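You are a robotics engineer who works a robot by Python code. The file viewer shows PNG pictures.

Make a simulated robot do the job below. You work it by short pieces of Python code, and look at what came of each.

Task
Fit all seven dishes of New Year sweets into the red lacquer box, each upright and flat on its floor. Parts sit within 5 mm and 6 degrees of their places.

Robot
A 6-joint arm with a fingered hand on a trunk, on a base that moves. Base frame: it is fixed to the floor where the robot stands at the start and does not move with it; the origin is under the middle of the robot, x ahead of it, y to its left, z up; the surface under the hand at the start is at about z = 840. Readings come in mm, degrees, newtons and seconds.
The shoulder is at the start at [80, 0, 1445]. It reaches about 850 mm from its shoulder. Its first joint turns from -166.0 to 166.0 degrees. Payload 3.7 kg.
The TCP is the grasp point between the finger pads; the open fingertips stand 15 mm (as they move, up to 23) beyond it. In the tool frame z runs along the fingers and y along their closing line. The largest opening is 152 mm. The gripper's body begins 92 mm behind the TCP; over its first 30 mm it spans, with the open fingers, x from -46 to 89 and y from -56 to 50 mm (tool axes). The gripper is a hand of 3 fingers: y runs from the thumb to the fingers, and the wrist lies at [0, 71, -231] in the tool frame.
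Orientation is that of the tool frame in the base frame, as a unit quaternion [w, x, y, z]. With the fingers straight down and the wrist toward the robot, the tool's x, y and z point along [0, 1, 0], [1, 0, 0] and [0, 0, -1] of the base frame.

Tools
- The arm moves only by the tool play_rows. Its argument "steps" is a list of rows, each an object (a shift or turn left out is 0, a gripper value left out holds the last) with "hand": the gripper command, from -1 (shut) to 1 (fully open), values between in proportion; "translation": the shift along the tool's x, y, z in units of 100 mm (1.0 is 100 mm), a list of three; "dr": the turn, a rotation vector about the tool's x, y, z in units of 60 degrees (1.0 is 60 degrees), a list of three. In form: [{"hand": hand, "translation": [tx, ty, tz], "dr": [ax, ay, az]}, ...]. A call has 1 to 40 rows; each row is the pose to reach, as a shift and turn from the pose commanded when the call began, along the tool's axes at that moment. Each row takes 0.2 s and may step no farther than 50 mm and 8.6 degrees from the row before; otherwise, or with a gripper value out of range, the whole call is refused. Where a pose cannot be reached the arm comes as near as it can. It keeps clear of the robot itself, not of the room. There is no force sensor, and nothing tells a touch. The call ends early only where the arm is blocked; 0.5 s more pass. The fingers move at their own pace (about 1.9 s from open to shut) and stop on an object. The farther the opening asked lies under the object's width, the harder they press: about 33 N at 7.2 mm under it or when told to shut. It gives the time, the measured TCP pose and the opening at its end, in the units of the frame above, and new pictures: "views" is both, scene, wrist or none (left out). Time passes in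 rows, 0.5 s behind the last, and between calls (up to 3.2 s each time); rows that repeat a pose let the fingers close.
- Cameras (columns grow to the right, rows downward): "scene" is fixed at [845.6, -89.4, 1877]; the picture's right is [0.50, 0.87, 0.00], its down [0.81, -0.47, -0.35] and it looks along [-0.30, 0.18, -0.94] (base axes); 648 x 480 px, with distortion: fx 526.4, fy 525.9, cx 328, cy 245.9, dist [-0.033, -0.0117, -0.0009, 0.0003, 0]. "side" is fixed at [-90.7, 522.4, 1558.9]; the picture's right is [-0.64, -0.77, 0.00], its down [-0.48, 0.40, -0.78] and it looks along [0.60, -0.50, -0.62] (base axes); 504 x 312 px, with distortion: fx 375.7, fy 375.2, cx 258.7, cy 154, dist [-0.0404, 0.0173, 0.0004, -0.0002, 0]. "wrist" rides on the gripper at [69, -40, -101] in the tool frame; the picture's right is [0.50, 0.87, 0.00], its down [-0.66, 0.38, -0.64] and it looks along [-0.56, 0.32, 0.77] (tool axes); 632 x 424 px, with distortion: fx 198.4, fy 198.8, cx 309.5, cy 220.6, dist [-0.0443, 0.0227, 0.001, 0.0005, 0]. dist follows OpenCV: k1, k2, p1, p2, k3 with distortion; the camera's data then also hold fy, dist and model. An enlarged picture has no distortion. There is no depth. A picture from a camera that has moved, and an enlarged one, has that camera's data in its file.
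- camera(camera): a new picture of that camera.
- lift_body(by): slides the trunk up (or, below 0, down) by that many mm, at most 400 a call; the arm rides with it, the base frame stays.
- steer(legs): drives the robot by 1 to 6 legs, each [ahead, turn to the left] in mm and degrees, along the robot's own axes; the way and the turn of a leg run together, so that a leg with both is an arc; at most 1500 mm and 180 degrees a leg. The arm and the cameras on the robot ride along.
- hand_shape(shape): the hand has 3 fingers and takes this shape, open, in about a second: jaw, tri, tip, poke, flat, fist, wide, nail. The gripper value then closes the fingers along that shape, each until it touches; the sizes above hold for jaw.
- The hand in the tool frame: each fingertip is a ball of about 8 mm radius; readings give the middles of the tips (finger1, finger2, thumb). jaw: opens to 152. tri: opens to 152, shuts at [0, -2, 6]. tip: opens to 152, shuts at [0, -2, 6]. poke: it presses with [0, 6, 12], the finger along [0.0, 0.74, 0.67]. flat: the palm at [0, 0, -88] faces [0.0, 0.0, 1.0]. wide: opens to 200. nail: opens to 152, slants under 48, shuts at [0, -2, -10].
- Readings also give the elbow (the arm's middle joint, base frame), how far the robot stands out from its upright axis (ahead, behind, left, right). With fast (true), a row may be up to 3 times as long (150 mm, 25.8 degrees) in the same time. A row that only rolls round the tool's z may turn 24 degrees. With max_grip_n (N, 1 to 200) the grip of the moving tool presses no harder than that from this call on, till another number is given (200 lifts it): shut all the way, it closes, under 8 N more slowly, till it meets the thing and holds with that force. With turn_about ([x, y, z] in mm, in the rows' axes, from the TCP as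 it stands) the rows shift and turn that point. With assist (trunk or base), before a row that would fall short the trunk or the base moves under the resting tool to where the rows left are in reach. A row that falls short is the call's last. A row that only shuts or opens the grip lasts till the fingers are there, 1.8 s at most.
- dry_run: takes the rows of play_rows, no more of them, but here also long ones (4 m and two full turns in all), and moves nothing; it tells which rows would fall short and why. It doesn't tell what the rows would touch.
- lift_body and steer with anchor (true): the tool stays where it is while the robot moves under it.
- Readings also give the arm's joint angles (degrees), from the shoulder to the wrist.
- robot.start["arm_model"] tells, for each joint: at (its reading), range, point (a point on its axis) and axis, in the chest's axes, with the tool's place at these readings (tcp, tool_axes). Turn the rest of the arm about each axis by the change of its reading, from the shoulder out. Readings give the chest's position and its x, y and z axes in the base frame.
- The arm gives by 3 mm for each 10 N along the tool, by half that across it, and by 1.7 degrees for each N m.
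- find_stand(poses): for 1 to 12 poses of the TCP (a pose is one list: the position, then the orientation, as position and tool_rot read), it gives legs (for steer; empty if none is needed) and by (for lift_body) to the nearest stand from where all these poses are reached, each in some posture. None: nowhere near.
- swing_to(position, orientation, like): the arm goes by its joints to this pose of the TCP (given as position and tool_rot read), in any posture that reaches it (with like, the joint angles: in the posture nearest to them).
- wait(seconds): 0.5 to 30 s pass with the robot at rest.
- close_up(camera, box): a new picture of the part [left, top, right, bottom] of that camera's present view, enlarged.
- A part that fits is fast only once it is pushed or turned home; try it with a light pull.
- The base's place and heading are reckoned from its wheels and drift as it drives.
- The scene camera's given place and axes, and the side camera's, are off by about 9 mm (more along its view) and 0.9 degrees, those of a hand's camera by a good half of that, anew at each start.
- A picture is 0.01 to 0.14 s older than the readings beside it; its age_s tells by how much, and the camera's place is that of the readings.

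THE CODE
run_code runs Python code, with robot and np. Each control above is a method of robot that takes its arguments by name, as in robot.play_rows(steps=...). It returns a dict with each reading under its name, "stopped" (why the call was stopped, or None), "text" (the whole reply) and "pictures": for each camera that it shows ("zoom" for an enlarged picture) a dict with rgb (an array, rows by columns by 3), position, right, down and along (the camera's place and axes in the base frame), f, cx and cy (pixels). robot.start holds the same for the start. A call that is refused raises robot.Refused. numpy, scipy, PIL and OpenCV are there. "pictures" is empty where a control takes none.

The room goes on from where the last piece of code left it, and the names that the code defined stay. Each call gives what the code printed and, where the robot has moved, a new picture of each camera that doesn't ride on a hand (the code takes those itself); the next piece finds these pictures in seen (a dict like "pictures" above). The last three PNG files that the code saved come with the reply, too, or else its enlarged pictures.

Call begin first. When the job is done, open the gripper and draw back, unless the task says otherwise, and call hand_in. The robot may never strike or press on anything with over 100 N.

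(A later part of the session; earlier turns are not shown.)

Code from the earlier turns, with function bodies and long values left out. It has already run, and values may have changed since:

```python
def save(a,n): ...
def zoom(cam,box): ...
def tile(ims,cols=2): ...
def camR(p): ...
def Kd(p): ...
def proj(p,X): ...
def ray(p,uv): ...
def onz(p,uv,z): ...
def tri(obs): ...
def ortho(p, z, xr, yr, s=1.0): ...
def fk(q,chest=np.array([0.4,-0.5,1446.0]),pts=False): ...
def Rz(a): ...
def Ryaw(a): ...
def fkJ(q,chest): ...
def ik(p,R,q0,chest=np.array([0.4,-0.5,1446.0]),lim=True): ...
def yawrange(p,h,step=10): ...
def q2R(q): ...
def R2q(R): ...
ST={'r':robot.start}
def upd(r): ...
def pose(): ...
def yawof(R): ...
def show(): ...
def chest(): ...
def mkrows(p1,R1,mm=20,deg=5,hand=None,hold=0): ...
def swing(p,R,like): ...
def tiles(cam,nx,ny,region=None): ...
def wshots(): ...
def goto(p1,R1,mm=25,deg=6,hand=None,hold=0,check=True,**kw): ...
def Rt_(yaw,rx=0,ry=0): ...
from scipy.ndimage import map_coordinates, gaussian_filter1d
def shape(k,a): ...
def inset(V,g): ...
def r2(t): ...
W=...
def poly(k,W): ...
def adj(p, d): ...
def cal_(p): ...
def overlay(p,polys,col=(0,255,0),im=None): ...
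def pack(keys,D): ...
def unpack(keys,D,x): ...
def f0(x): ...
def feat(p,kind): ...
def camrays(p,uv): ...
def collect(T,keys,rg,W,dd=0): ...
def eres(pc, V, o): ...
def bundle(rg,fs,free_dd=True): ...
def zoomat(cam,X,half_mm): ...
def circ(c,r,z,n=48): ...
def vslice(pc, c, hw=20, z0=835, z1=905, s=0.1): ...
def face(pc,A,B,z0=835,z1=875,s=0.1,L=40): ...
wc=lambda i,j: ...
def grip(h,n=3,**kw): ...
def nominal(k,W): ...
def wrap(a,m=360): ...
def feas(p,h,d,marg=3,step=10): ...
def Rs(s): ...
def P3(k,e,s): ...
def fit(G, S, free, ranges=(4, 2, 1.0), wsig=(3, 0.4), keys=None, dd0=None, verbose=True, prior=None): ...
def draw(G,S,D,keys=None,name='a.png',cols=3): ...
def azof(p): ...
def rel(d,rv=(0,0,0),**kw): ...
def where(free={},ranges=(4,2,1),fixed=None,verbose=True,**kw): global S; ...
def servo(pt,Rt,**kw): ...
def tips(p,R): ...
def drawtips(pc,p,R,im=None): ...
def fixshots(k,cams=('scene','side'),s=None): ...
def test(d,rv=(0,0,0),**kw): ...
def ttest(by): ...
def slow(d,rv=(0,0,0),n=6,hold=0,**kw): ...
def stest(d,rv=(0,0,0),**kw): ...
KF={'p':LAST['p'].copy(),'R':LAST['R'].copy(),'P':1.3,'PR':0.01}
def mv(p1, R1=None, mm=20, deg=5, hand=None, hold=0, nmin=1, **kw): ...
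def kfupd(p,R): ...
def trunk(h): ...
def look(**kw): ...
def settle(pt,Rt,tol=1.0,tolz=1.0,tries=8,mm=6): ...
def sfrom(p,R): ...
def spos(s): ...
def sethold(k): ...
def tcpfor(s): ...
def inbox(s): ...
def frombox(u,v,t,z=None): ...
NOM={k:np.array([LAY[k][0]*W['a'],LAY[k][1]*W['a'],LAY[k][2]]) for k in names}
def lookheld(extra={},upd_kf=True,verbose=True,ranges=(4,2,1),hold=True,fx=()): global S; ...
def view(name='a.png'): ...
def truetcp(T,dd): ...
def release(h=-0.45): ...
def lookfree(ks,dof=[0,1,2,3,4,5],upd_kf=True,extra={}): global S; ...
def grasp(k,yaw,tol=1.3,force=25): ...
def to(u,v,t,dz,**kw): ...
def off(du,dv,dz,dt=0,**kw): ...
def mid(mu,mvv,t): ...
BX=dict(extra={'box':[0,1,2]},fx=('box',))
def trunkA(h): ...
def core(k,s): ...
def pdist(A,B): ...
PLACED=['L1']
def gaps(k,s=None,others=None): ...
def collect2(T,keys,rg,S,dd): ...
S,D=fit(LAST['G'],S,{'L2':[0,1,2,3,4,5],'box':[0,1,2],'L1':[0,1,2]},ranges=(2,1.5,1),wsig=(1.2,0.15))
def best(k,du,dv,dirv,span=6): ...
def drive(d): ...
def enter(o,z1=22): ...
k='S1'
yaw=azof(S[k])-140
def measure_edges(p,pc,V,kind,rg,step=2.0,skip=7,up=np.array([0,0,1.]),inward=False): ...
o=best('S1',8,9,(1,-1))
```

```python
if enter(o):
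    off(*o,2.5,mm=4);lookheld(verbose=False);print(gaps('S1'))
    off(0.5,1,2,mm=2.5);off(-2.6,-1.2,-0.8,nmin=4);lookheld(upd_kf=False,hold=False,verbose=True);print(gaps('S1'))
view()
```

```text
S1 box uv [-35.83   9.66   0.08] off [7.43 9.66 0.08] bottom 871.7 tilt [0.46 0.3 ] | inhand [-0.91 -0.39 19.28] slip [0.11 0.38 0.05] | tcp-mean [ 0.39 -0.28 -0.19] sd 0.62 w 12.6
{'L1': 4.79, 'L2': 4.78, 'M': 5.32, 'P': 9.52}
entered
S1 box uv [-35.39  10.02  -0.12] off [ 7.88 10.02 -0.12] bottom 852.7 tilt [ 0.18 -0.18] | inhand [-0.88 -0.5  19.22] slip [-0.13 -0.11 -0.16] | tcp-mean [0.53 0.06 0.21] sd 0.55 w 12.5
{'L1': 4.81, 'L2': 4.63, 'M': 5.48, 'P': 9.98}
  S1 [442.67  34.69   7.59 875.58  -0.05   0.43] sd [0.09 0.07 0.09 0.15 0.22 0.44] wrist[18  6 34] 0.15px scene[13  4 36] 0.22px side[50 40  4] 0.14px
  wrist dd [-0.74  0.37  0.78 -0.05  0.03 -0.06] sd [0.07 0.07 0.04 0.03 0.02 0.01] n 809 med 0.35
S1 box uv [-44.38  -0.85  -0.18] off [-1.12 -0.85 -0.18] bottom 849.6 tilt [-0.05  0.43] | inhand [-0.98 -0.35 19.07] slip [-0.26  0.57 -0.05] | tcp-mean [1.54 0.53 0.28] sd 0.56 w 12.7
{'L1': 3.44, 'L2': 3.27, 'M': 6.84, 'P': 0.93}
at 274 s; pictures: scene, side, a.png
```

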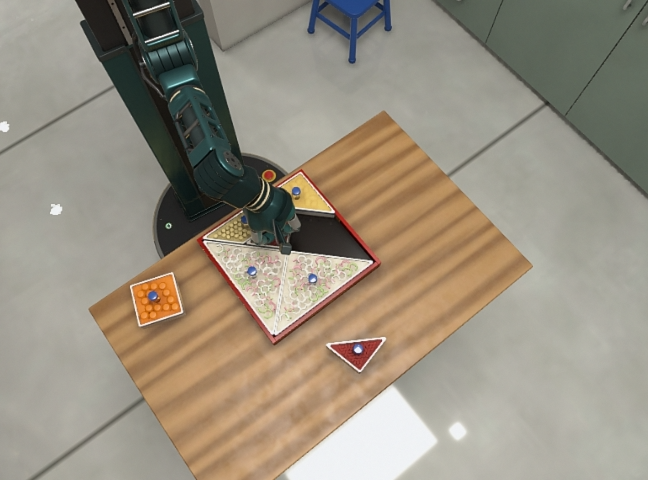

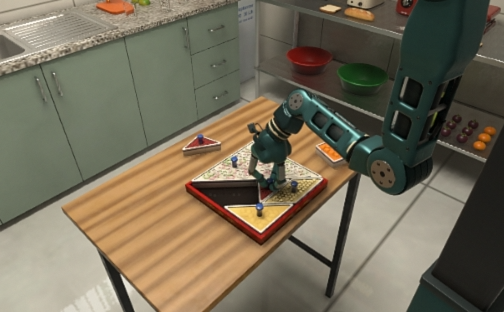

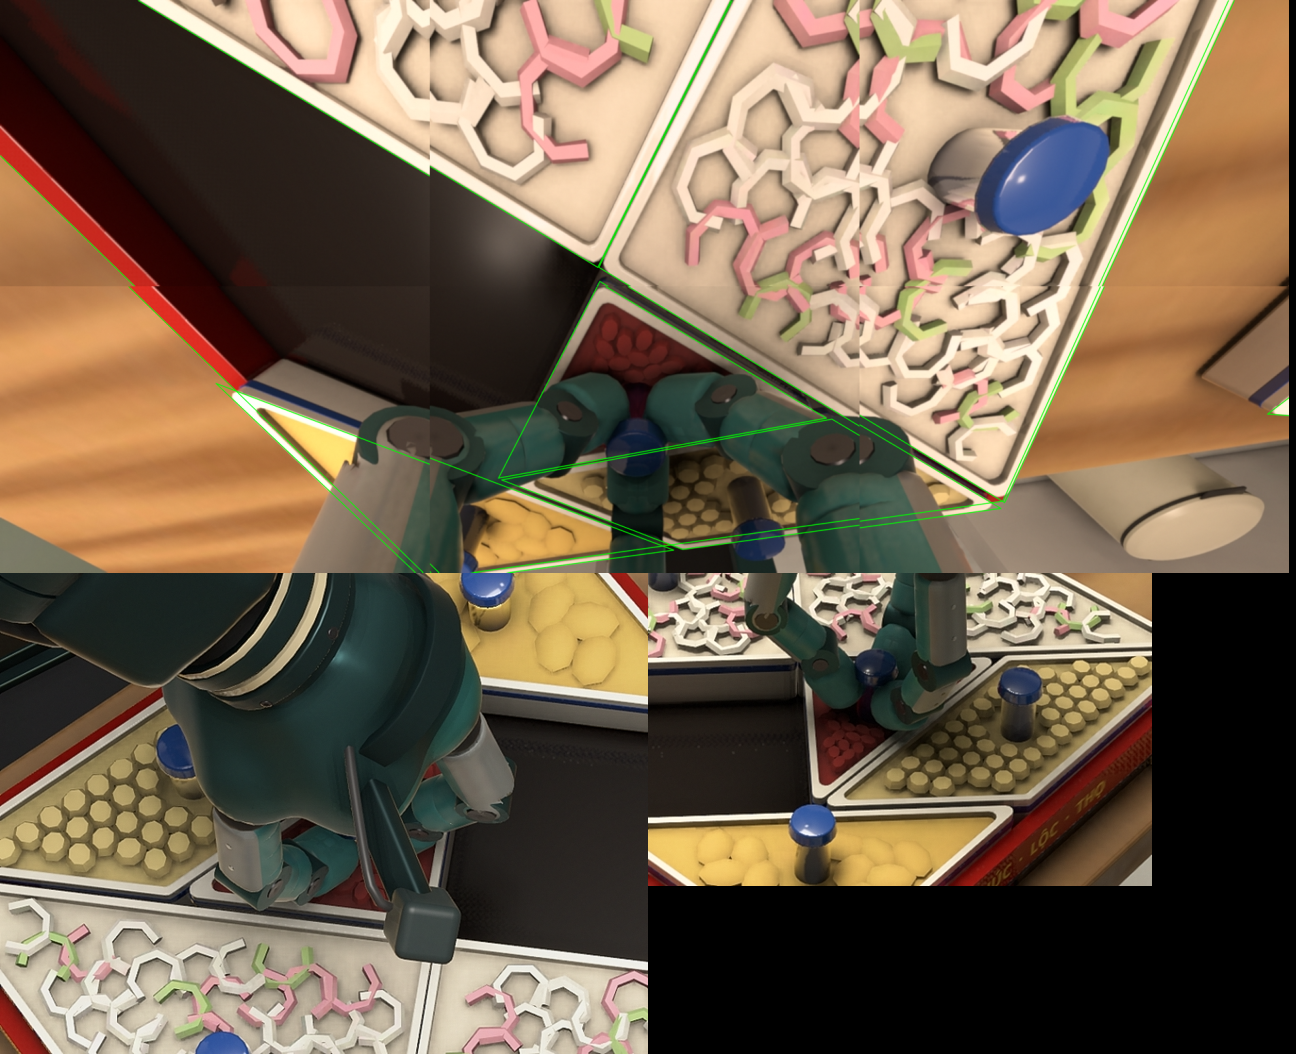

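```python
off(-3.2,-1.6,-0.5,nmin=3);lookheld(upd_kf=False,hold=False,verbose=False);print(gaps('S1'))
release(-0.55);lookfree(['S1'],extra={'P':[0,1,2]});PLACED.append('S1');print(gaps('S1'),gaps('P'))
mv(KF['p']+[0,0,50],mm=8)
k='S2';yaw=azof(S[k])-118;print(yaw,feas(S[k],1290,66.5),feas(S[k],1320,66.5),feas((538,287),1440,66.5),feas(nominal('S2',W),1460,66.5))
mv((640,58,955),Ryaw(yaw),mm=22,deg=5,hand=-0.45);trunkA(1370);show()
mv((700,58,945),Ryaw(yaw),mm=22,deg=5);trunkA(1300)
mv((*S[k][:2],935),Ryaw(yaw),mm=18);show();look();print(ST['r']['elbow'])
view()
```

```text
S1 box uv [-44.88  -1.62  -0.08] off [-1.62 -1.62 -0.08] bottom 849.6 tilt [-0.1   0.52] | inhand [-0.95 -0.36 19.24] slip [-0.28  0.7   0.04] | tcp-mean [1.66 0.2  0.14] sd 0.57 w 12.6
{'L1': 3.29, 'L2': 3.12, 'M': 6.99, 'P': 0.53}
opened 35.2
  S1 [442.4   33.84   7.78 875.81  -0.14   0.02] sd [0.08 0.07 0.13 0.17 0.48 0.43] wrist[14 14 27] 0.20px scene[ 9  0 20] 0.34px side[33 14 14] 0.14px
  P [393.47  -5.58 -82.21 875.84   0.02   0.18] sd [0.04 0.09 0.05] wrist[ 0 17 42 42] 0.21px scene[53  5  0 69] 0.30px side[61 20 73 83] 0.29px
  wrist dd [-0.92 -1.28  1.31  0.    0.01 -0.1 ] sd [0.07 0.07 0.04 0.03 0.02 0.03] n 655 med 0.34
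S1 box uv [-44.77  -1.66   0.01] off [-1.5  -1.66  0.01] bottom 849.8 tilt [-0.14  0.02]
  tcp [442.15  33.32 893.67] yaw -127.18 tcp-mean [ 0.73  0.53 -0.79]
{'L1': 3.16, 'L2': 3.07, 'M': 7.05, 'P': 0.85} {'near': -0.17, 'right': 3.88, 'L1': 2.9, 'M': 2.75, 'S1': 0.85}
-112.27846320487673 (110, 160, 1075) (120, 170, 1097) (80, 170, 1133) (70, 170, 1128)
t 283.2 p [640.3  58.5 957.1] yaw -112.49 tilt [-0.09  0.13] w 43.0 q [1.0, 33.0, 0.0, 82.5, 37.1, -96.7, 122.4] chest [67.1, 0.8, 1373.9] base [68.6, 0.4, -0.0]
t 286.9 p [736.5  57.9 936.1] yaw -112.49 tilt [-0.22  0.04] w 43.0 q [0.8, 55.5, 0.0, 49.6, 36.8, -88.4, 116.3] chest [67.3, -0.8, 1297.0] base [68.6, 0.4, -0.0]
  tcp [735.48  58.76 936.46] yaw -112.38 tilt [-0.3   0.07] | mean [735.56  58.76 936.36] sd 1.10 | t-r [-1.02  0.86  0.36]
[450.0, -2.3, 1135.5]
at 287 s; pictures: scene, side, a.png
```

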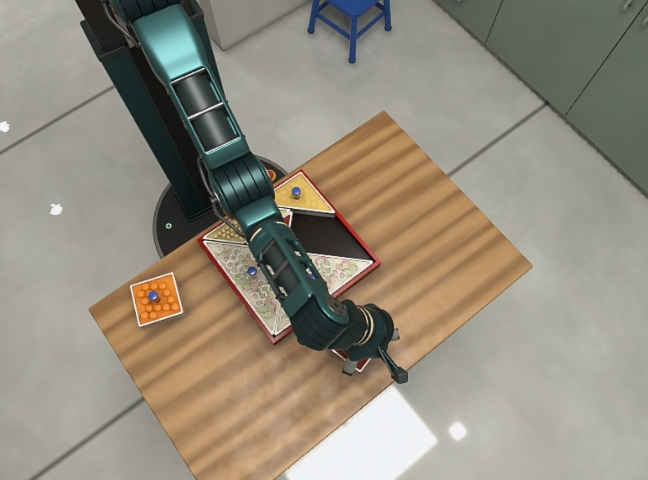

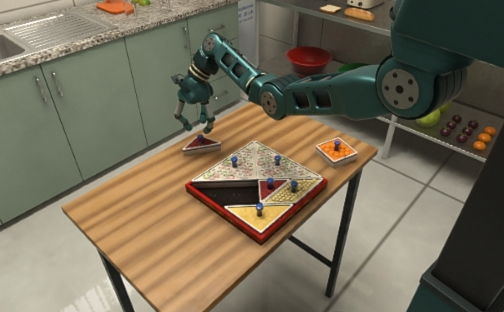

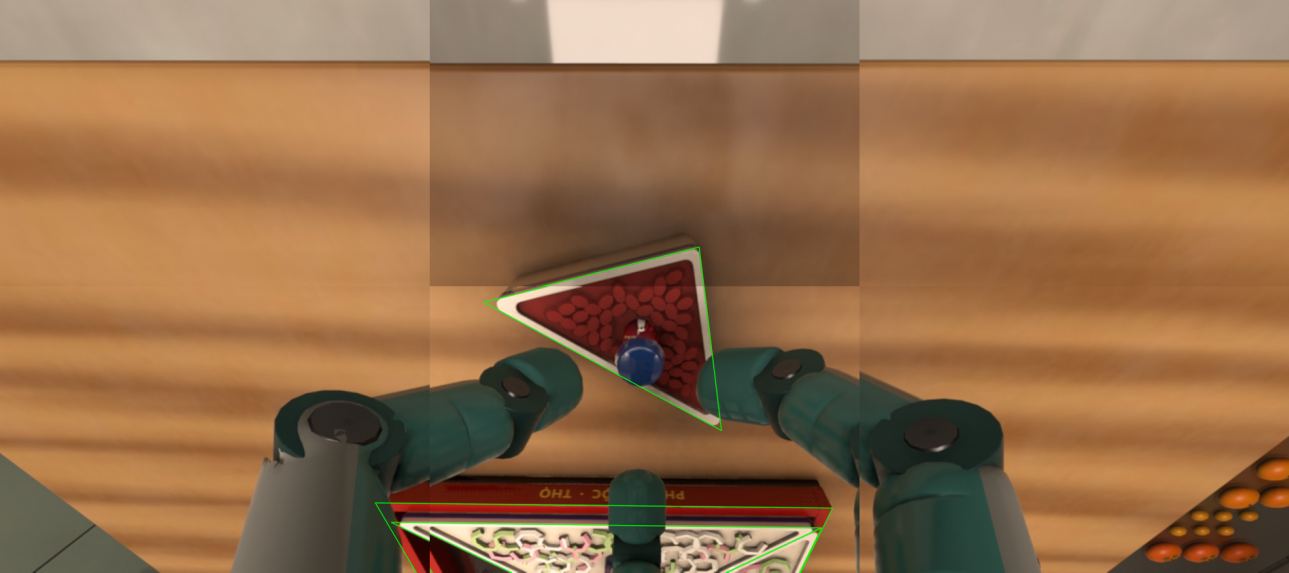

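```python
if grasp(k,yaw):
    mv(KF['p']+[0,0,12],mm=4);lookheld()
    trunk(1390)
    stg=np.array([538,287,-30.,W['zr'],0,0])
    mv(*tcpfor(stg+[0,0,0,100,0,0]),mm=18,deg=4);trunkA(1430);show();lookheld(verbose=False)
    mv(*tcpfor(stg+[0,0,0,8,0,0]),mm=12,deg=4);lookheld()
view()
```

```text
tcp [736.89  58.79 906.87] yaw -111.95 tilt [ 0.29 -0.08] | mean [736.87  58.71 907.52] sd 0.80 | t-r [-0.31 -0.11  1.17]
  tcp [737.42  58.44 887.98] yaw -112.45 tilt [ 0.24 -0.2 ] | mean [737.04  58.57 888.08] sd 0.66 | t-r [-1.28  0.34 -0.02]
closed 12.7 [[11.4, 6.1, 5.0], [-11.3, 6.2, 5.2], [0.2, -11.9, 5.8]]
  S2 [737.74  59.16 -23.67 868.32   0.47   0.01] sd [0.17 0.22 0.14 0.18 0.18 0.34] wrist[68 36 26] 0.16px scene[14  0  2] 0.46px side[41 49 30] 0.11px
  wrist dd [-0.1   2.16 -0.06 -0.06 -0.   -0.  ] sd [0.43 0.4  0.28 0.14 0.13 0.15] n 134 med 0.16
S2 box uv [251.29 -16.48 -31.44] off [-173.6  -124.64   58.56] bottom 842.3 tilt [0.47 0.01]
  tcp [738.29  59.21 887.46] yaw -112.44 tcp-mean [ 1.25  0.64 -0.62]
inhand [-0.59  0.2  19.13]
  S2 [737.78  59.12 -23.69 880.06   0.76  -0.44] sd [0.13 0.19 0.11 0.15 0.17 0.3 ] wrist[68 38 25] 0.17px scene[14  1  2] 0.42px side[41 45 30] 0.12px
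  wrist dd [ 0.23  1.09  0.48 -0.03  0.02 -0.04] sd [0.4  0.39 0.25 0.1  0.13 0.08] n 206 med 0.21
S2 box uv [251.32 -16.53 -31.45] off [-173.58 -124.69   58.55] bottom 854.1 tilt [ 0.76 -0.44] | inhand [-0.56  0.06 19.13] slip [ 0.16 -0.42  0.09] | tcp-mean [ 0.9   0.32 -0.66] sd 0.57 w 12.8
t 301.4 p [541.5 289.3 984. ] yaw -119.07 tilt [-0.23 -0.89] w 12.8 q [-32.6, 24.9, 0.0, 90.7, 17.6, -80.3, 154.0] chest [67.2, 0.2, 1430.2] base [68.6, 0.4, -0.0]
S2 box uv [ 86.1  237.87 -37.94] off [ 21.21 129.72  52.06] bottom 940.3 tilt [ 0.2  -0.26] | inhand [-0.44 -0.   19.03] slip [ 0.13 -0.04 -0.14] | tcp-mean [ 0.15  0.18 -0.17] sd 1.08 w 12.8
  S2 [537.76 287.01 -29.8  875.19  -0.28  -0.03] sd [0.05 0.06 0.06 0.08 0.15 0.2 ] wrist[70 44 25] 0.18px scene[66 24 47] 0.09px side[33 37 37] 0.14px
  wrist dd [-0.42  0.28 -0.21 -0.01 -0.05 -0.02] sd [0.12 0.17 0.11 0.07 0.03 0.03] n 549 med 0.25
S2 box uv [ 83.93 236.3  -37.57] off [ 19.04 128.15  52.43] bottom 849.2 tilt [-0.28 -0.03] | inhand [-0.44  0.04 19.  ] slip [-0.31  0.06  0.08] | tcp-mean [-0.13  0.02 -0.33] sd 0.81 w 12.9
at 304 s; pictures: scene, side, a.png
```

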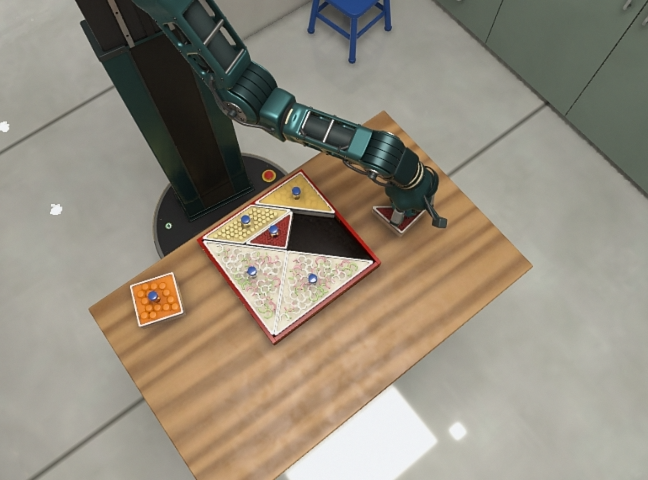

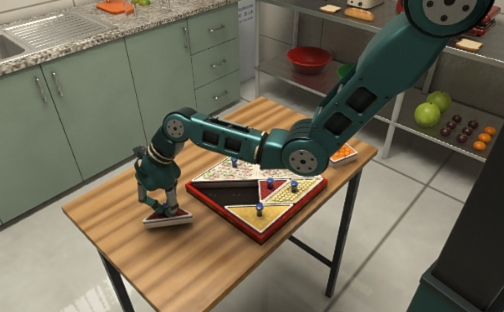

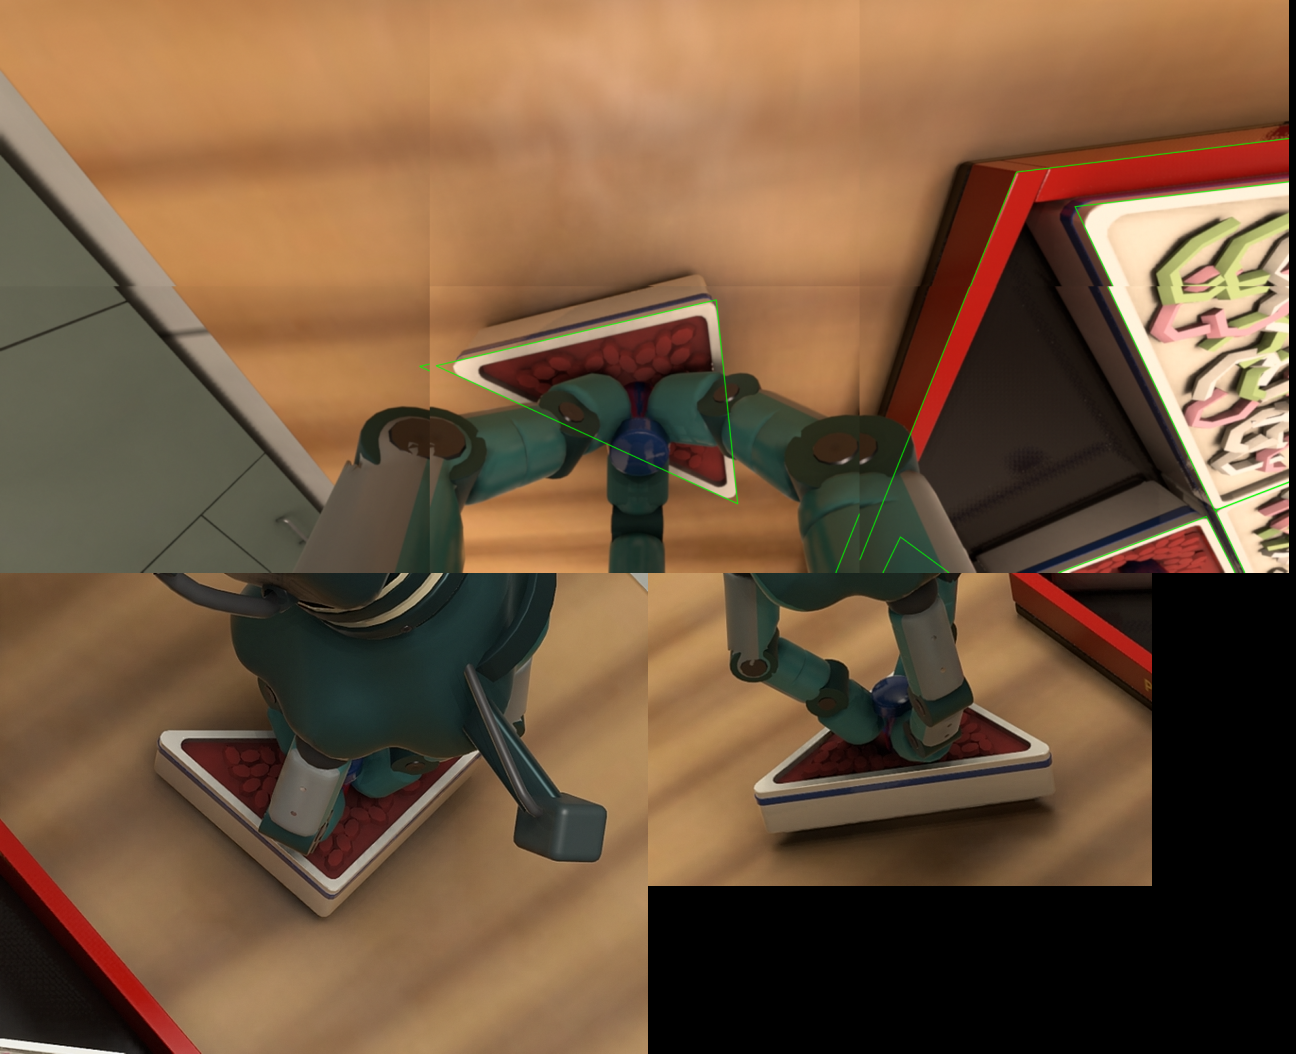

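```python
mv(*tcpfor(stg+[0,0,0,-1.5,0,0]),mm=2.5);lookheld(upd_kf=False,hold=False,verbose=False)
if S[k][3]<W['zr']+0.7:
    release();mv(KF['p']+[0,0,36],mm=8)
    yaw=azof(S[k])-110;print(yaw)
    mv((*S[k][:2],925),Ryaw(yaw),deg=6);show();lookfree([k])
    if grasp(k,yaw):
        mv(KF['p']+[0,0,12],mm=4);lookheld()
view()
```

```text
S2 box uv [ 84.12 235.63 -37.5 ] off [ 19.22 127.47  52.5 ] bottom 841.9 tilt [-0.14  0.04] | inhand [-0.59  0.05 19.22] slip [0.09 0.09 0.08] | tcp-mean [ 0.15 -0.61  1.79] sd 0.81 w 12.9
opened 41.8
-73.79302334506701
t 311.0 p [537.4 287.6 927. ] yaw -73.79 tilt [-0.24  0.08] w 41.7 q [-27.9, 30.1, 0.0, 68.4, 39.2, -89.3, 104.6] chest [67.1, 0.1, 1430.2] base [68.6, 0.4, -0.0]
  S2 [537.98 286.33 -29.81 867.87  -0.14  -0.16] sd [0.06 0.05 0.05 0.07 0.13 0.18] wrist[ 57 102  48] 0.08px scene[22 63 70] 0.18px side[43 89 70] 0.18px
  wrist dd [-0.27  0.31  0.16 -0.13  0.03  0.17] sd [0.28 0.33 0.19 0.09 0.07 0.05] n 446 med 0.15
S2 box uv [ 84.06 235.6  -37.57] off [ 19.17 127.45  52.43] bottom 841.9 tilt [-0.14 -0.16]
  tcp [536.95 287.09 926.02] yaw -73.76 tcp-mean [-0.5   0.34  0.48]
  tcp [539.23 286.87 908.42] yaw -73.78 tilt [-0.04 -0.17] | mean [538.42 286.52 908.26] sd 0.68 | t-r [-1.57  0.27  0.62]
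  tcp [537.12 285.61 888.1 ] yaw -73.81 tilt [-0.08 -0.19] | mean [537.75 286.14 888.15] sd 0.59 | t-r [ 0.32 -0.19  0.9 ]
closed 10.9 [[11.6, 6.5, 4.5], [-9.4, 5.4, 5.5], [-0.1, -12.9, 5.6]]
  S2 [538.65 286.35 -29.78 868.61  -0.02  -0.21] sd [0.07 0.07 0.07 0.08 0.15 0.25] wrist[44 30 16] 0.18px scene[23 15 64] 0.10px side[29 36 42] 0.18px
  wrist dd [-1.17  0.32  0.24  0.04  0.01 -0.04] sd [0.28 0.33 0.21 0.11 0.09 0.07] n 314 med 0.16
S2 box uv [ 84.73 235.53 -37.55] off [ 19.84 127.37  52.45] bottom 842.6 tilt [-0.02 -0.21]
  tcp [537.41 285.87 888.13] yaw -73.79 tcp-mean [-0.34 -0.27 -0.02]
inhand [ 1.31 -0.19 19.52]
  S2 [539.19 286.91 -29.77 880.1   -0.07  -0.2 ] sd [0.07 0.07 0.08 0.08 0.15 0.26] wrist[41 28 16] 0.11px scene[23 16 52] 0.11px side[30 36 41] 0.22px
  wrist dd [-1.72 -0.16  0.01 -0.06  0.03  0.01] sd [0.28 0.31 0.21 0.1  0.09 0.07] n 321 med 0.18
S2 box uv [ 85.34 236.01 -37.54] off [ 20.45 127.86  52.46] bottom 854.1 tilt [-0.07 -0.2 ] | inhand [ 1.25 -0.2  19.72] slip [-0.05 -0.02  0.01] | tcp-mean [ 0.22  0.23 -0.26] sd 0.53 w 10.9
at 318 s; pictures: scene, side, a.png
```

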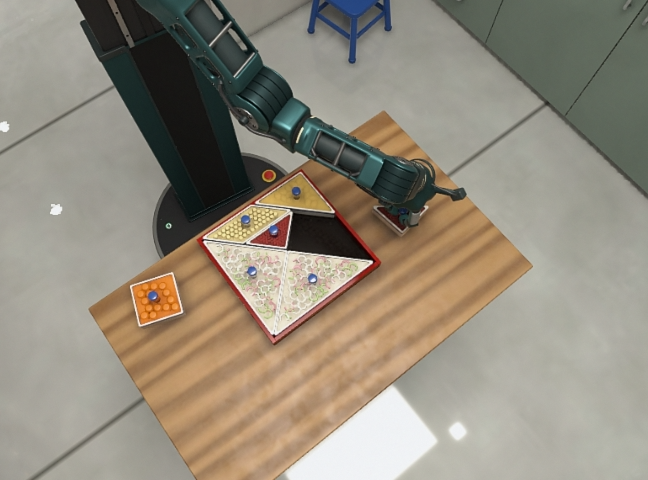

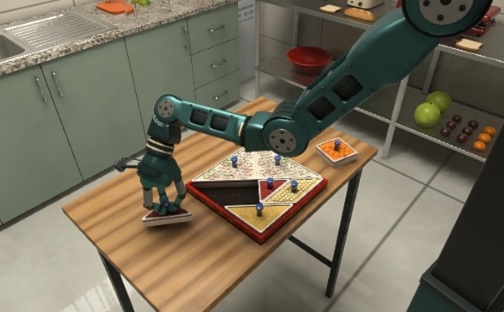

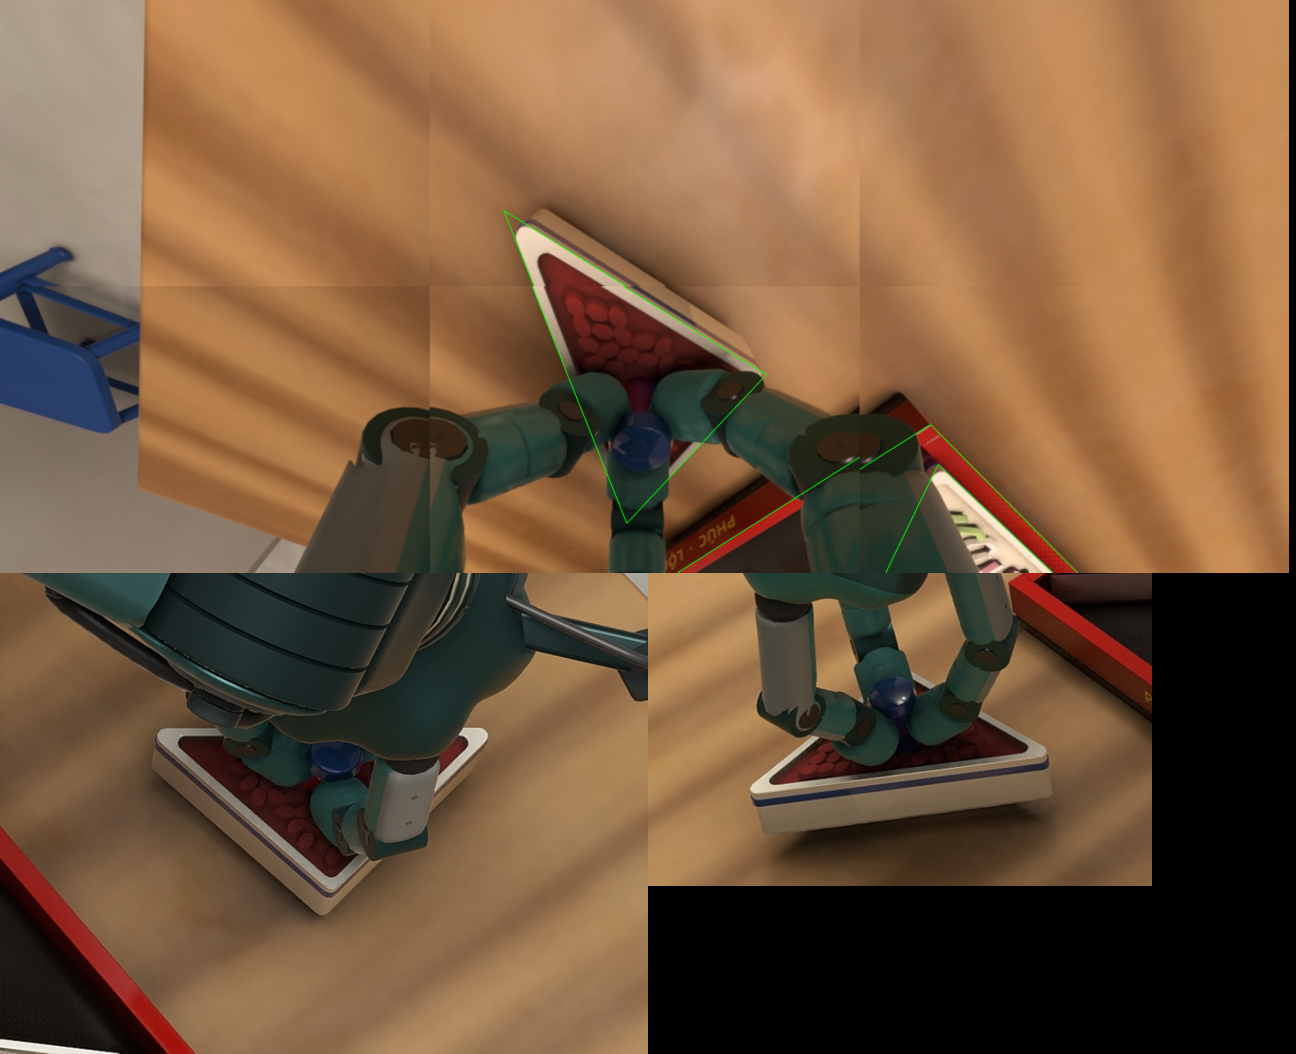

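```python
o=best('S2',-9,-8,(1,-1))
trunk(1470);mv(KF['p']+[0,0,28],mm=10)
off(*o,72,mm=18,deg=4);show();lookheld(verbose=False)
off(*o,45,mm=8);lookheld(verbose=False);print(gaps('S2'))
off(*o,32,mm=5);lookheld();print(gaps('S2'));view()
```

```text
best [-9.78 -7.22] {'left': 8.3, 'L2': 5.04, 'M': 5.1}
t 323.3 p [527.4 147.8 967.8] yaw -126.11 tilt [-0.18  0.18] w 11.3 q [-14.9, 10.1, 0.0, 100.5, 24.5, -78.5, 143.4] chest [68.3, 0.8, 1468.7] base [68.6, 0.4, 0.1]
S2 box uv [ 56.   100.64 -89.81] off [-8.9  -7.51  0.19] bottom 922.1 tilt [-0.   -0.46] | inhand [ 1.29 -0.21 19.66] slip [-0.29 -0.44  0.1 ] | tcp-mean [ 0.28 -0.08  0.02] sd 0.94 w 11.3
S2 box uv [ 55.63 101.22 -90.27] off [-9.26 -6.93 -0.27] bottom 896.0 tilt [ 0.59 -0.19] | inhand [ 1.31 -0.1  19.63] slip [ 0.64  0.16 -0.01] | tcp-mean [0.24 0.28 0.58] sd 0.73 w 11.3
{'far': 14.71, 'left': 7.74, 'L2': 4.68, 'M': 5.13}
  S2 [527.76 149.   -82.08 907.91   0.13   0.09] sd [0.18 0.09 0.16 0.23 0.81 0.31] wrist[26 30  0] 0.12px scene[26  2  0] 0.11px side[10 42  5] 0.12px
  wrist dd [-0.64  0.79 -0.61  0.02 -0.03 -0.04] sd [0.09 0.09 0.07 0.02 0.02 0.02] n 1055 med 0.23
S2 box uv [ 55.37 100.91 -89.84] off [-9.52 -7.25  0.16] bottom 881.9 tilt [0.13 0.09] | inhand [ 1.23 -0.22 19.79] slip [ 0.03 -0.01 -0.09] | tcp-mean [ 0.2  -0.12  0.09] sd 0.62 w 11.3
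{'left': 8.17, 'L2': 4.76, 'M': 5.37}
at 326 s; pictures: scene, side, a.png
```

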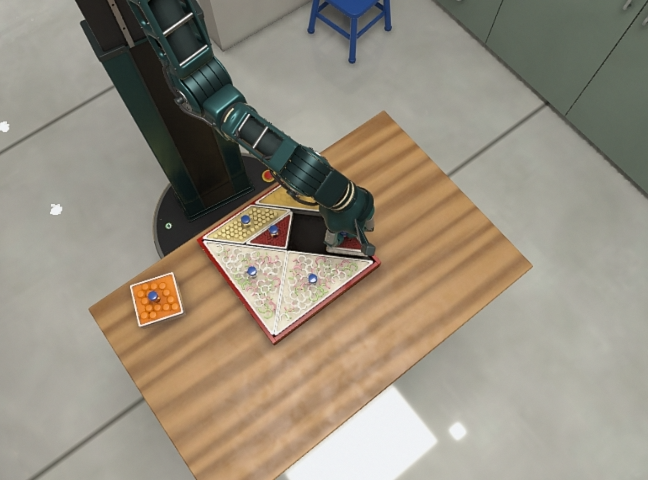

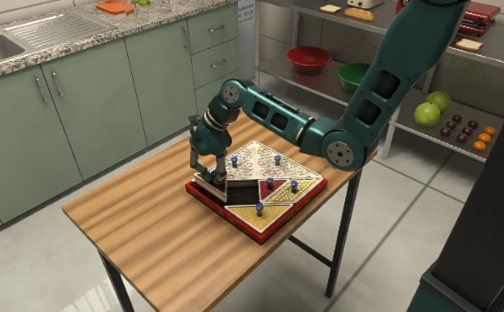

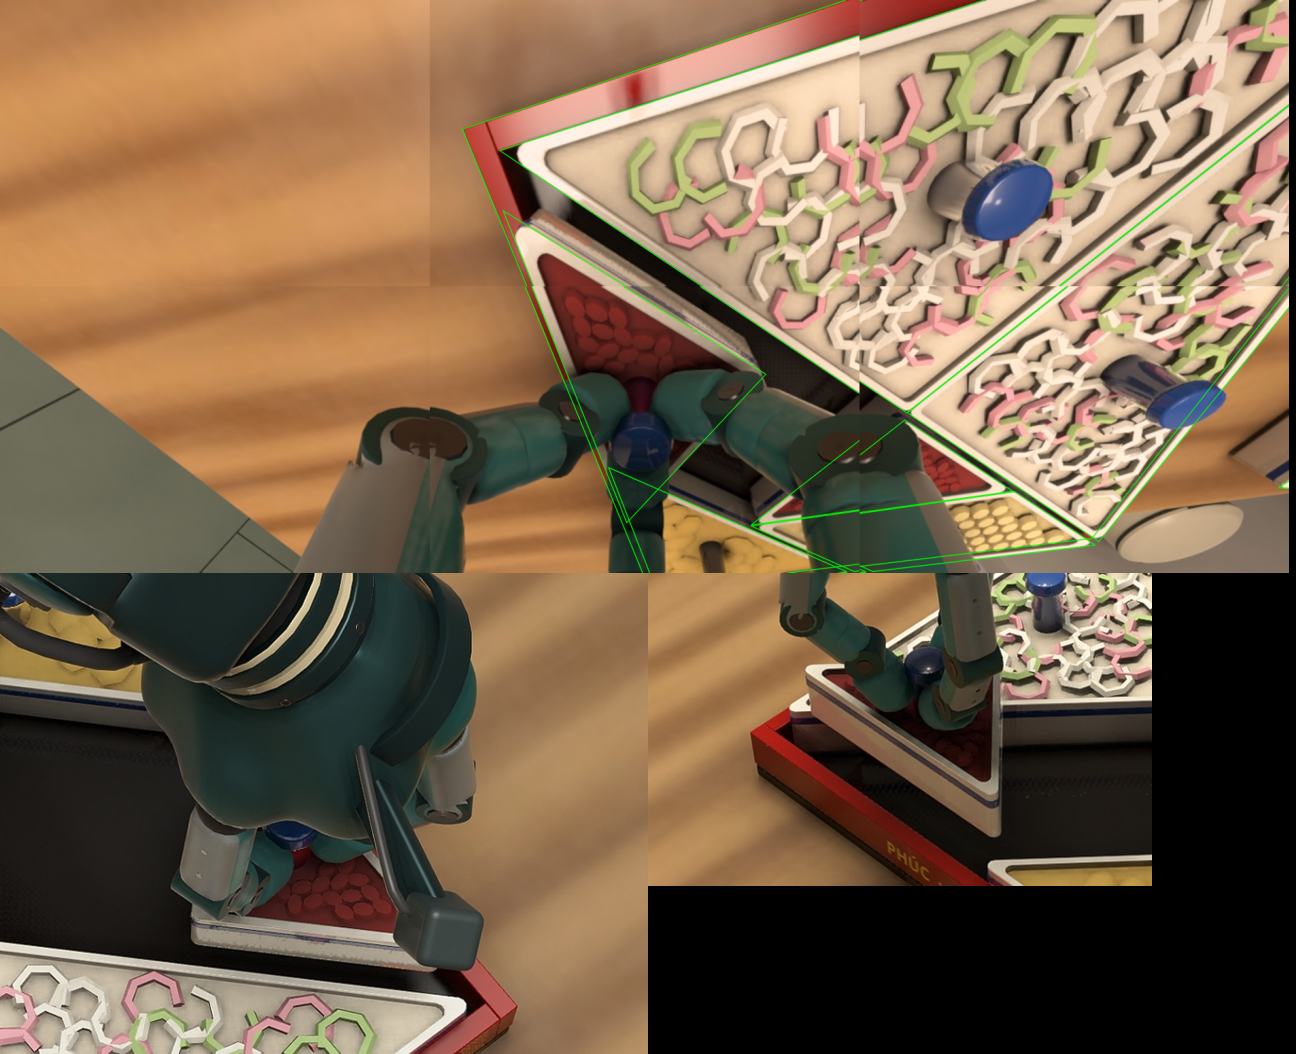

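```python
if enter(o):
    off(*o,2.5,mm=4);lookheld(verbose=False);print(gaps('S2'))
    off(-0.5,-0.8,2,mm=2.5);off(2.2,2.4,-0.6,nmin=4);lookheld(upd_kf=False,hold=False,verbose=True);print(gaps('S2'))
view()
```

```text
S2 box uv [ 54.55 102.13 -89.89] off [-10.34  -6.03   0.11] bottom 871.7 tilt [0.44 0.2 ] | inhand [ 1.22 -0.21 19.81] slip [ 0.3   0.12 -0.02] | tcp-mean [-0.68  1.05 -0.25] sd 0.62 w 11.3
{'left': 6.99, 'L2': 6.23, 'M': 3.91}
entered
S2 box uv [ 53.89 100.82 -89.82] off [-11.    -7.34   0.18] bottom 851.9 tilt [0.27 0.13] | inhand [ 1.18 -0.21 19.8 ] slip [0.13 0.02 0.04] | tcp-mean [-0.85 -0.27 -0.42] sd 0.55 w 11.3
{'left': 8.23, 'L2': 5.73, 'M': 4.4}
  S2 [536.34 158.65 -82.29 875.74  -0.34  -0.16] sd [0.18 0.09 0.15 0.22 0.83 0.33] wrist[49 31  0] 0.17px scene[52  6  0] 0.50px side[ 7 47  5] 0.08px
  wrist dd [-0.11  0.14 -0.2  -0.07 -0.03 -0.14] sd [0.09 0.09 0.08 0.04 0.02 0.02] n 748 med 0.32
S2 box uv [ 65.18 109.31 -90.05] off [ 0.29  1.16 -0.05] bottom 849.7 tilt [-0.34 -0.16] | inhand [ 1.27 -0.11 19.47] slip [-0.6  -0.3  -0.22] | tcp-mean [-1.69 -1.45  0.07] sd 0.56 w 11.9
{'far': 5.23, 'left': -0.14, 'L2': 3.87, 'M': 6.29}
at 333 s; pictures: scene, side, a.png
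```

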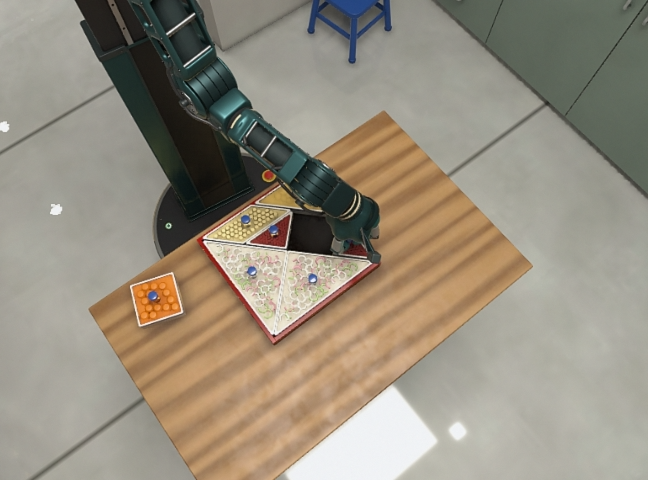

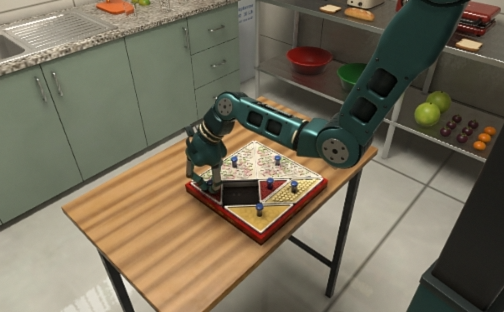

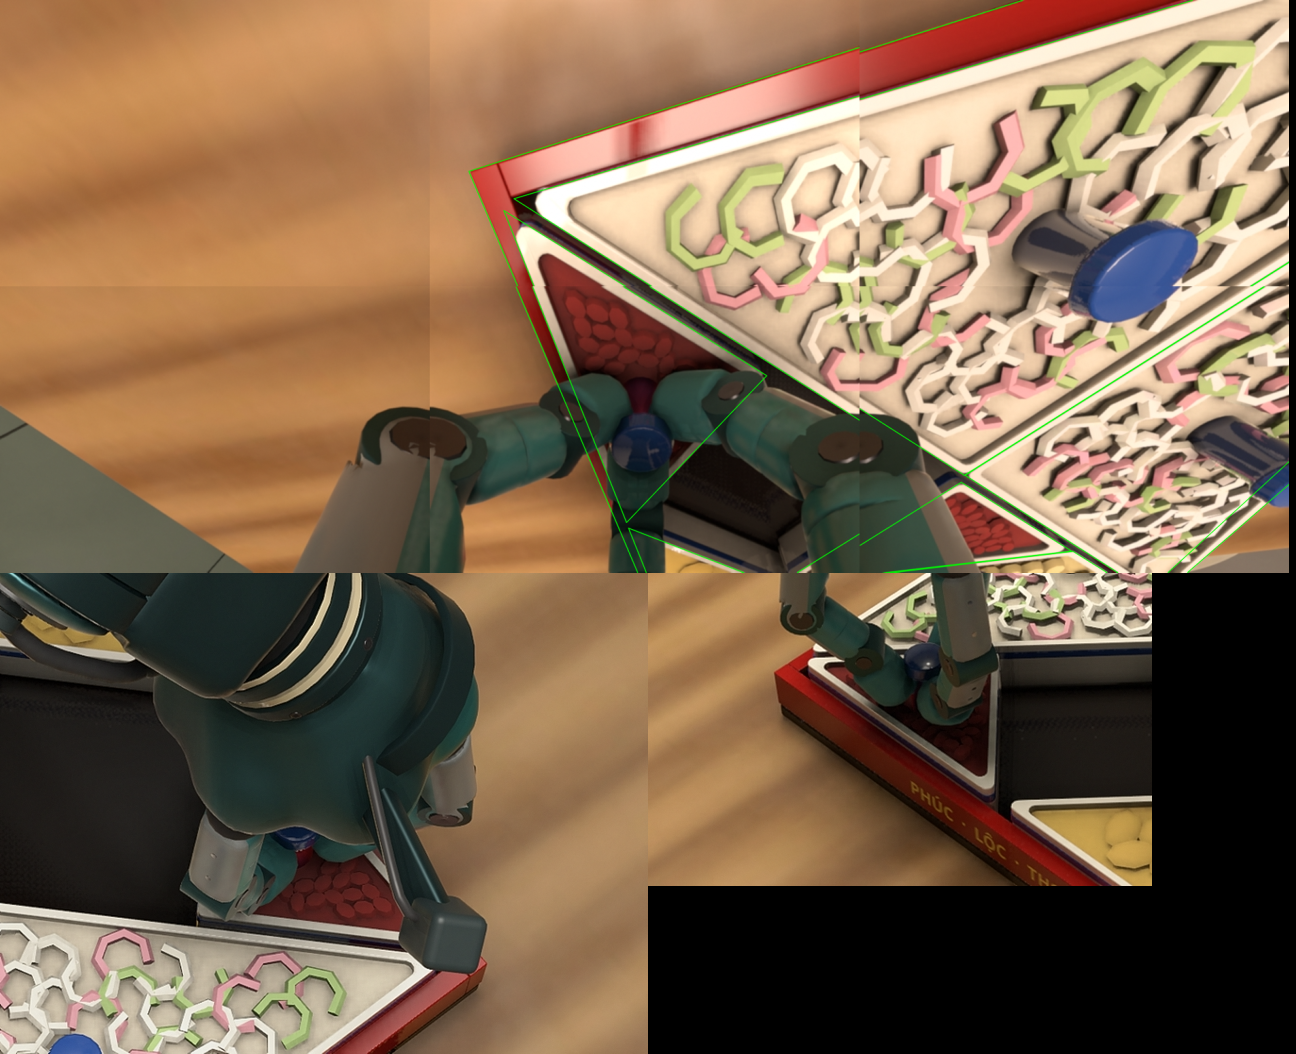

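```python
off(3.4,1.8,-0.2,nmin=3);lookheld(upd_kf=False,hold=False,verbose=False);print(gaps('S2'))
release(-0.5);lookfree(['S2']);PLACED.append('S2');print(gaps('S2'))
mv(KF['p']+[0,0,50],mm=8)
NOM['Q'][2]=45
k='Q';yaw=azof(S[k])-140;print(yaw)
mv((*S[k][:2],945),Ryaw(yaw),mm=22,deg=5,hand=-0.45);show();look()
F=[tiles('scene',3,3,(190,165,390,348)),tiles('side',2,2,(178,135,338,245))]
S,_=fit(F,S,{**{j:[0,1,2] for j in PLACED},'box':[0,1,2]},ranges=(1.5,1))
for j in PLACED: print(j,wrap(inbox(S[j])-NOM[j]),gaps(j))
print(gaps('Q',NOM['Q']))
if grasp(k,yaw):
    mv(KF['p']+[0,0,12],mm=4);lookheld()
view()
```

```text
S2 box uv [ 66.43 109.35 -90.08] off [ 1.53  1.2  -0.08] bottom 849.8 tilt [-0.03 -0.03] | inhand [ 1.24 -0.03 19.49] slip [-0.3  -0.18 -0.23] | tcp-mean [-1.67 -0.76 -0.27] sd 0.57 w 11.9
{'far': 3.98, 'left': -0.21, 'L2': 2.99, 'M': 7.23}
opened 37.6
  S2 [537.76 158.88 -82.19 875.91  -0.54   0.07] sd [0.15 0.12 0.26 0.29 1.17 0.47] wrist[42 23  4] 0.23px scene[47  0  0] 0.28px side[15  1  0] 0.08px
  wrist dd [ 0.23  0.13 -0.15  0.05 -0.01 -0.09] sd [0.09 0.1  0.08 0.04 0.02 0.02] n 597 med 0.32
S2 box uv [ 66.62 109.35 -89.96] off [1.73 1.19 0.04] bottom 849.9 tilt [-0.54  0.07]
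  tcp [537.07 160.03 895.11] yaw -126.11 tcp-mean [-1.08 -0.3  -0.36]
{'far': 3.82, 'left': -0.16, 'L2': 2.85, 'M': 7.3}
-178.8722518984544
t 342.6 p [ 442.8 -239.9  944.9] yaw -179.03 tilt [-0.16 -0.33] w 42.3 q [46.7, 5.7, 0.0, 101.3, 28.7, -78.9, 133.8] chest [68.1, 0.7, 1468.7] base [68.6, 0.4, -0.0]
  tcp [ 442.   -239.14  945.36] yaw -178.87 tilt [-0.03 -0.33] | mean [ 442.85 -239.08  945.27] sd 0.99 | t-r [-0.8   0.76  0.46]
  L1 [500.22 -45.1   97.73 875.94   0.     0.  ] sd [0.04 0.02 0.02] scene[194 190  78] 0.42px side[103 255 158] 0.09px
  L2 [573.67  51.58 187.71 875.97  -0.02  -0.03] sd [0.02 0.04 0.02] scene[ 79 134 191] 0.33px side[ 56 235 116] 0.23px
  M [388.25 116.73 142.7  875.84  -0.06  -0.06] sd [0.03 0.03 0.03] scene[123 201 151] 0.27px side[109 145 118] 0.10px
  P [393.56  -5.57 -82.3  875.84   0.02   0.18] sd [0.03 0.06 0.03] scene[ 71  86  92 101] 0.40px side[ 73  49  72 100] 0.16px
  S1 [442.39  33.83   7.63 875.81  -0.14   0.02] sd [0.03 0.05 0.06] scene[68 76 99] 0.30px side[134  45  52] 0.13px
  S2 [537.69 158.87 -82.24 875.91  -0.54   0.07] sd [0.06 0.03 0.06] scene[68 97 68] 0.41px side[52 93 66] 0.18px
  box [486.54  41.51   7.74 866.68   0.     0.  ] sd [0.03 0.03 0.02] scene[108 142  94   0] 0.22px side[145 127   6   6] 0.16px
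L1 [ 1.89 -1.14 -0.01] {'far': 3.66, 'near': 7.42, 'right': -0.08, 'L2': 0.11, 'P': 2.86, 'S1': 3.1}
L2 [ 1.17 -1.75 -0.04] {'far': -0.17, 'left': 7.32, 'right': 3.76, 'L1': 0.11, 'S1': 3.06, 'S2': 2.94}
M [-0.74  1.25 -0.05] {'left': -0.21, 'near': 0.27, 'P': 2.97, 'S1': 7.14, 'S2': 7.22}
P [-1.13 -1.67 -0.04] {'near': -0.12, 'right': 3.89, 'L1': 2.86, 'M': 2.97, 'S1': 0.63}
S1 [-1.52 -1.66 -0.11] {'L1': 3.1, 'L2': 3.06, 'M': 7.14, 'P': 0.63}
S2 [1.6  1.24 0.02] {'far': 3.94, 'left': -0.19, 'L2': 2.94, 'M': 7.22}
{'left': 2.38, 'L1': 3.26, 'L2': 3.14, 'M': 2.45, 'P': 7.53, 'S1': 3.25, 'S2': 3.11}
  tcp [ 445.67 -239.04  909.54] yaw -178.79 tilt [0.1 0.1] | mean [ 445.59 -238.94  908.75] sd 0.75 | t-r [-1.43 -0.14  0.44]
  tcp [ 446.02 -238.64  889.37] yaw -178.80 tilt [0.17 0.03] | mean [ 445.68 -238.8   888.51] sd 0.63 | t-r [-1.58  0.66  0.37]
  tcp [ 446.04 -238.8   887.25] yaw -178.80 tilt [0.15 0.04] | mean [ 445.65 -238.85  887.92] sd 0.56 | t-r [-1.06 -0.7  -0.45]
closed 11.8 [[11.3, 7.4, 6.5], [-9.9, 6.2, 5.2], [0.8, -12.7, 4.7]]
  Q [ 445.56 -238.8   -10.99  868.12    0.23   -0.13] sd [0.06 0.06 0.06 0.09 0.12 0.12] wrist[19 38 52 68] 0.27px scene[70  6 40 75] 0.33px side[75 51 21 40] 0.10px
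  wrist dd [ 0.27  0.77 -0.29 -0.04  0.02 -0.07] sd [0.11 0.3  0.14 0.1  0.03 0.04] n 401 med 0.27
Q box uv [ -78.37 -272.23  -18.73] off [-78.37  22.87 -63.73] bottom 842.1 tilt [ 0.23 -0.13]
  tcp [ 445.94 -238.52  886.78] yaw -178.83 tcp-mean [ 0.29  0.33 -1.14]
inhand [ 0.29  0.41 18.66]
  Q [ 445.01 -237.7   -10.99  882.02    0.62   -0.64] sd [0.06 0.05 0.06 0.08 0.12 0.11] wrist[18 38 55 69] 0.26px scene[74  6 41 75] 0.25px side[75 47 14 41] 0.13px
  wrist dd [ 0.28  0.83 -0.25 -0.01 -0.08 -0.12] sd [0.1  0.25 0.13 0.07 0.02 0.03] n 465 med 0.27
Q box uv [ -78.77 -271.07  -18.73] off [-78.77  24.04 -63.73] bottom 856.0 tilt [ 0.62 -0.64] | inhand [ 0.25  0.41 18.58] slip [ 0.43 -0.46 -0.  ] | tcp-mean [-0.23  1.13  0.55] sd 0.51 w 12.3
at 351 s; pictures: scene, side, a.png
```

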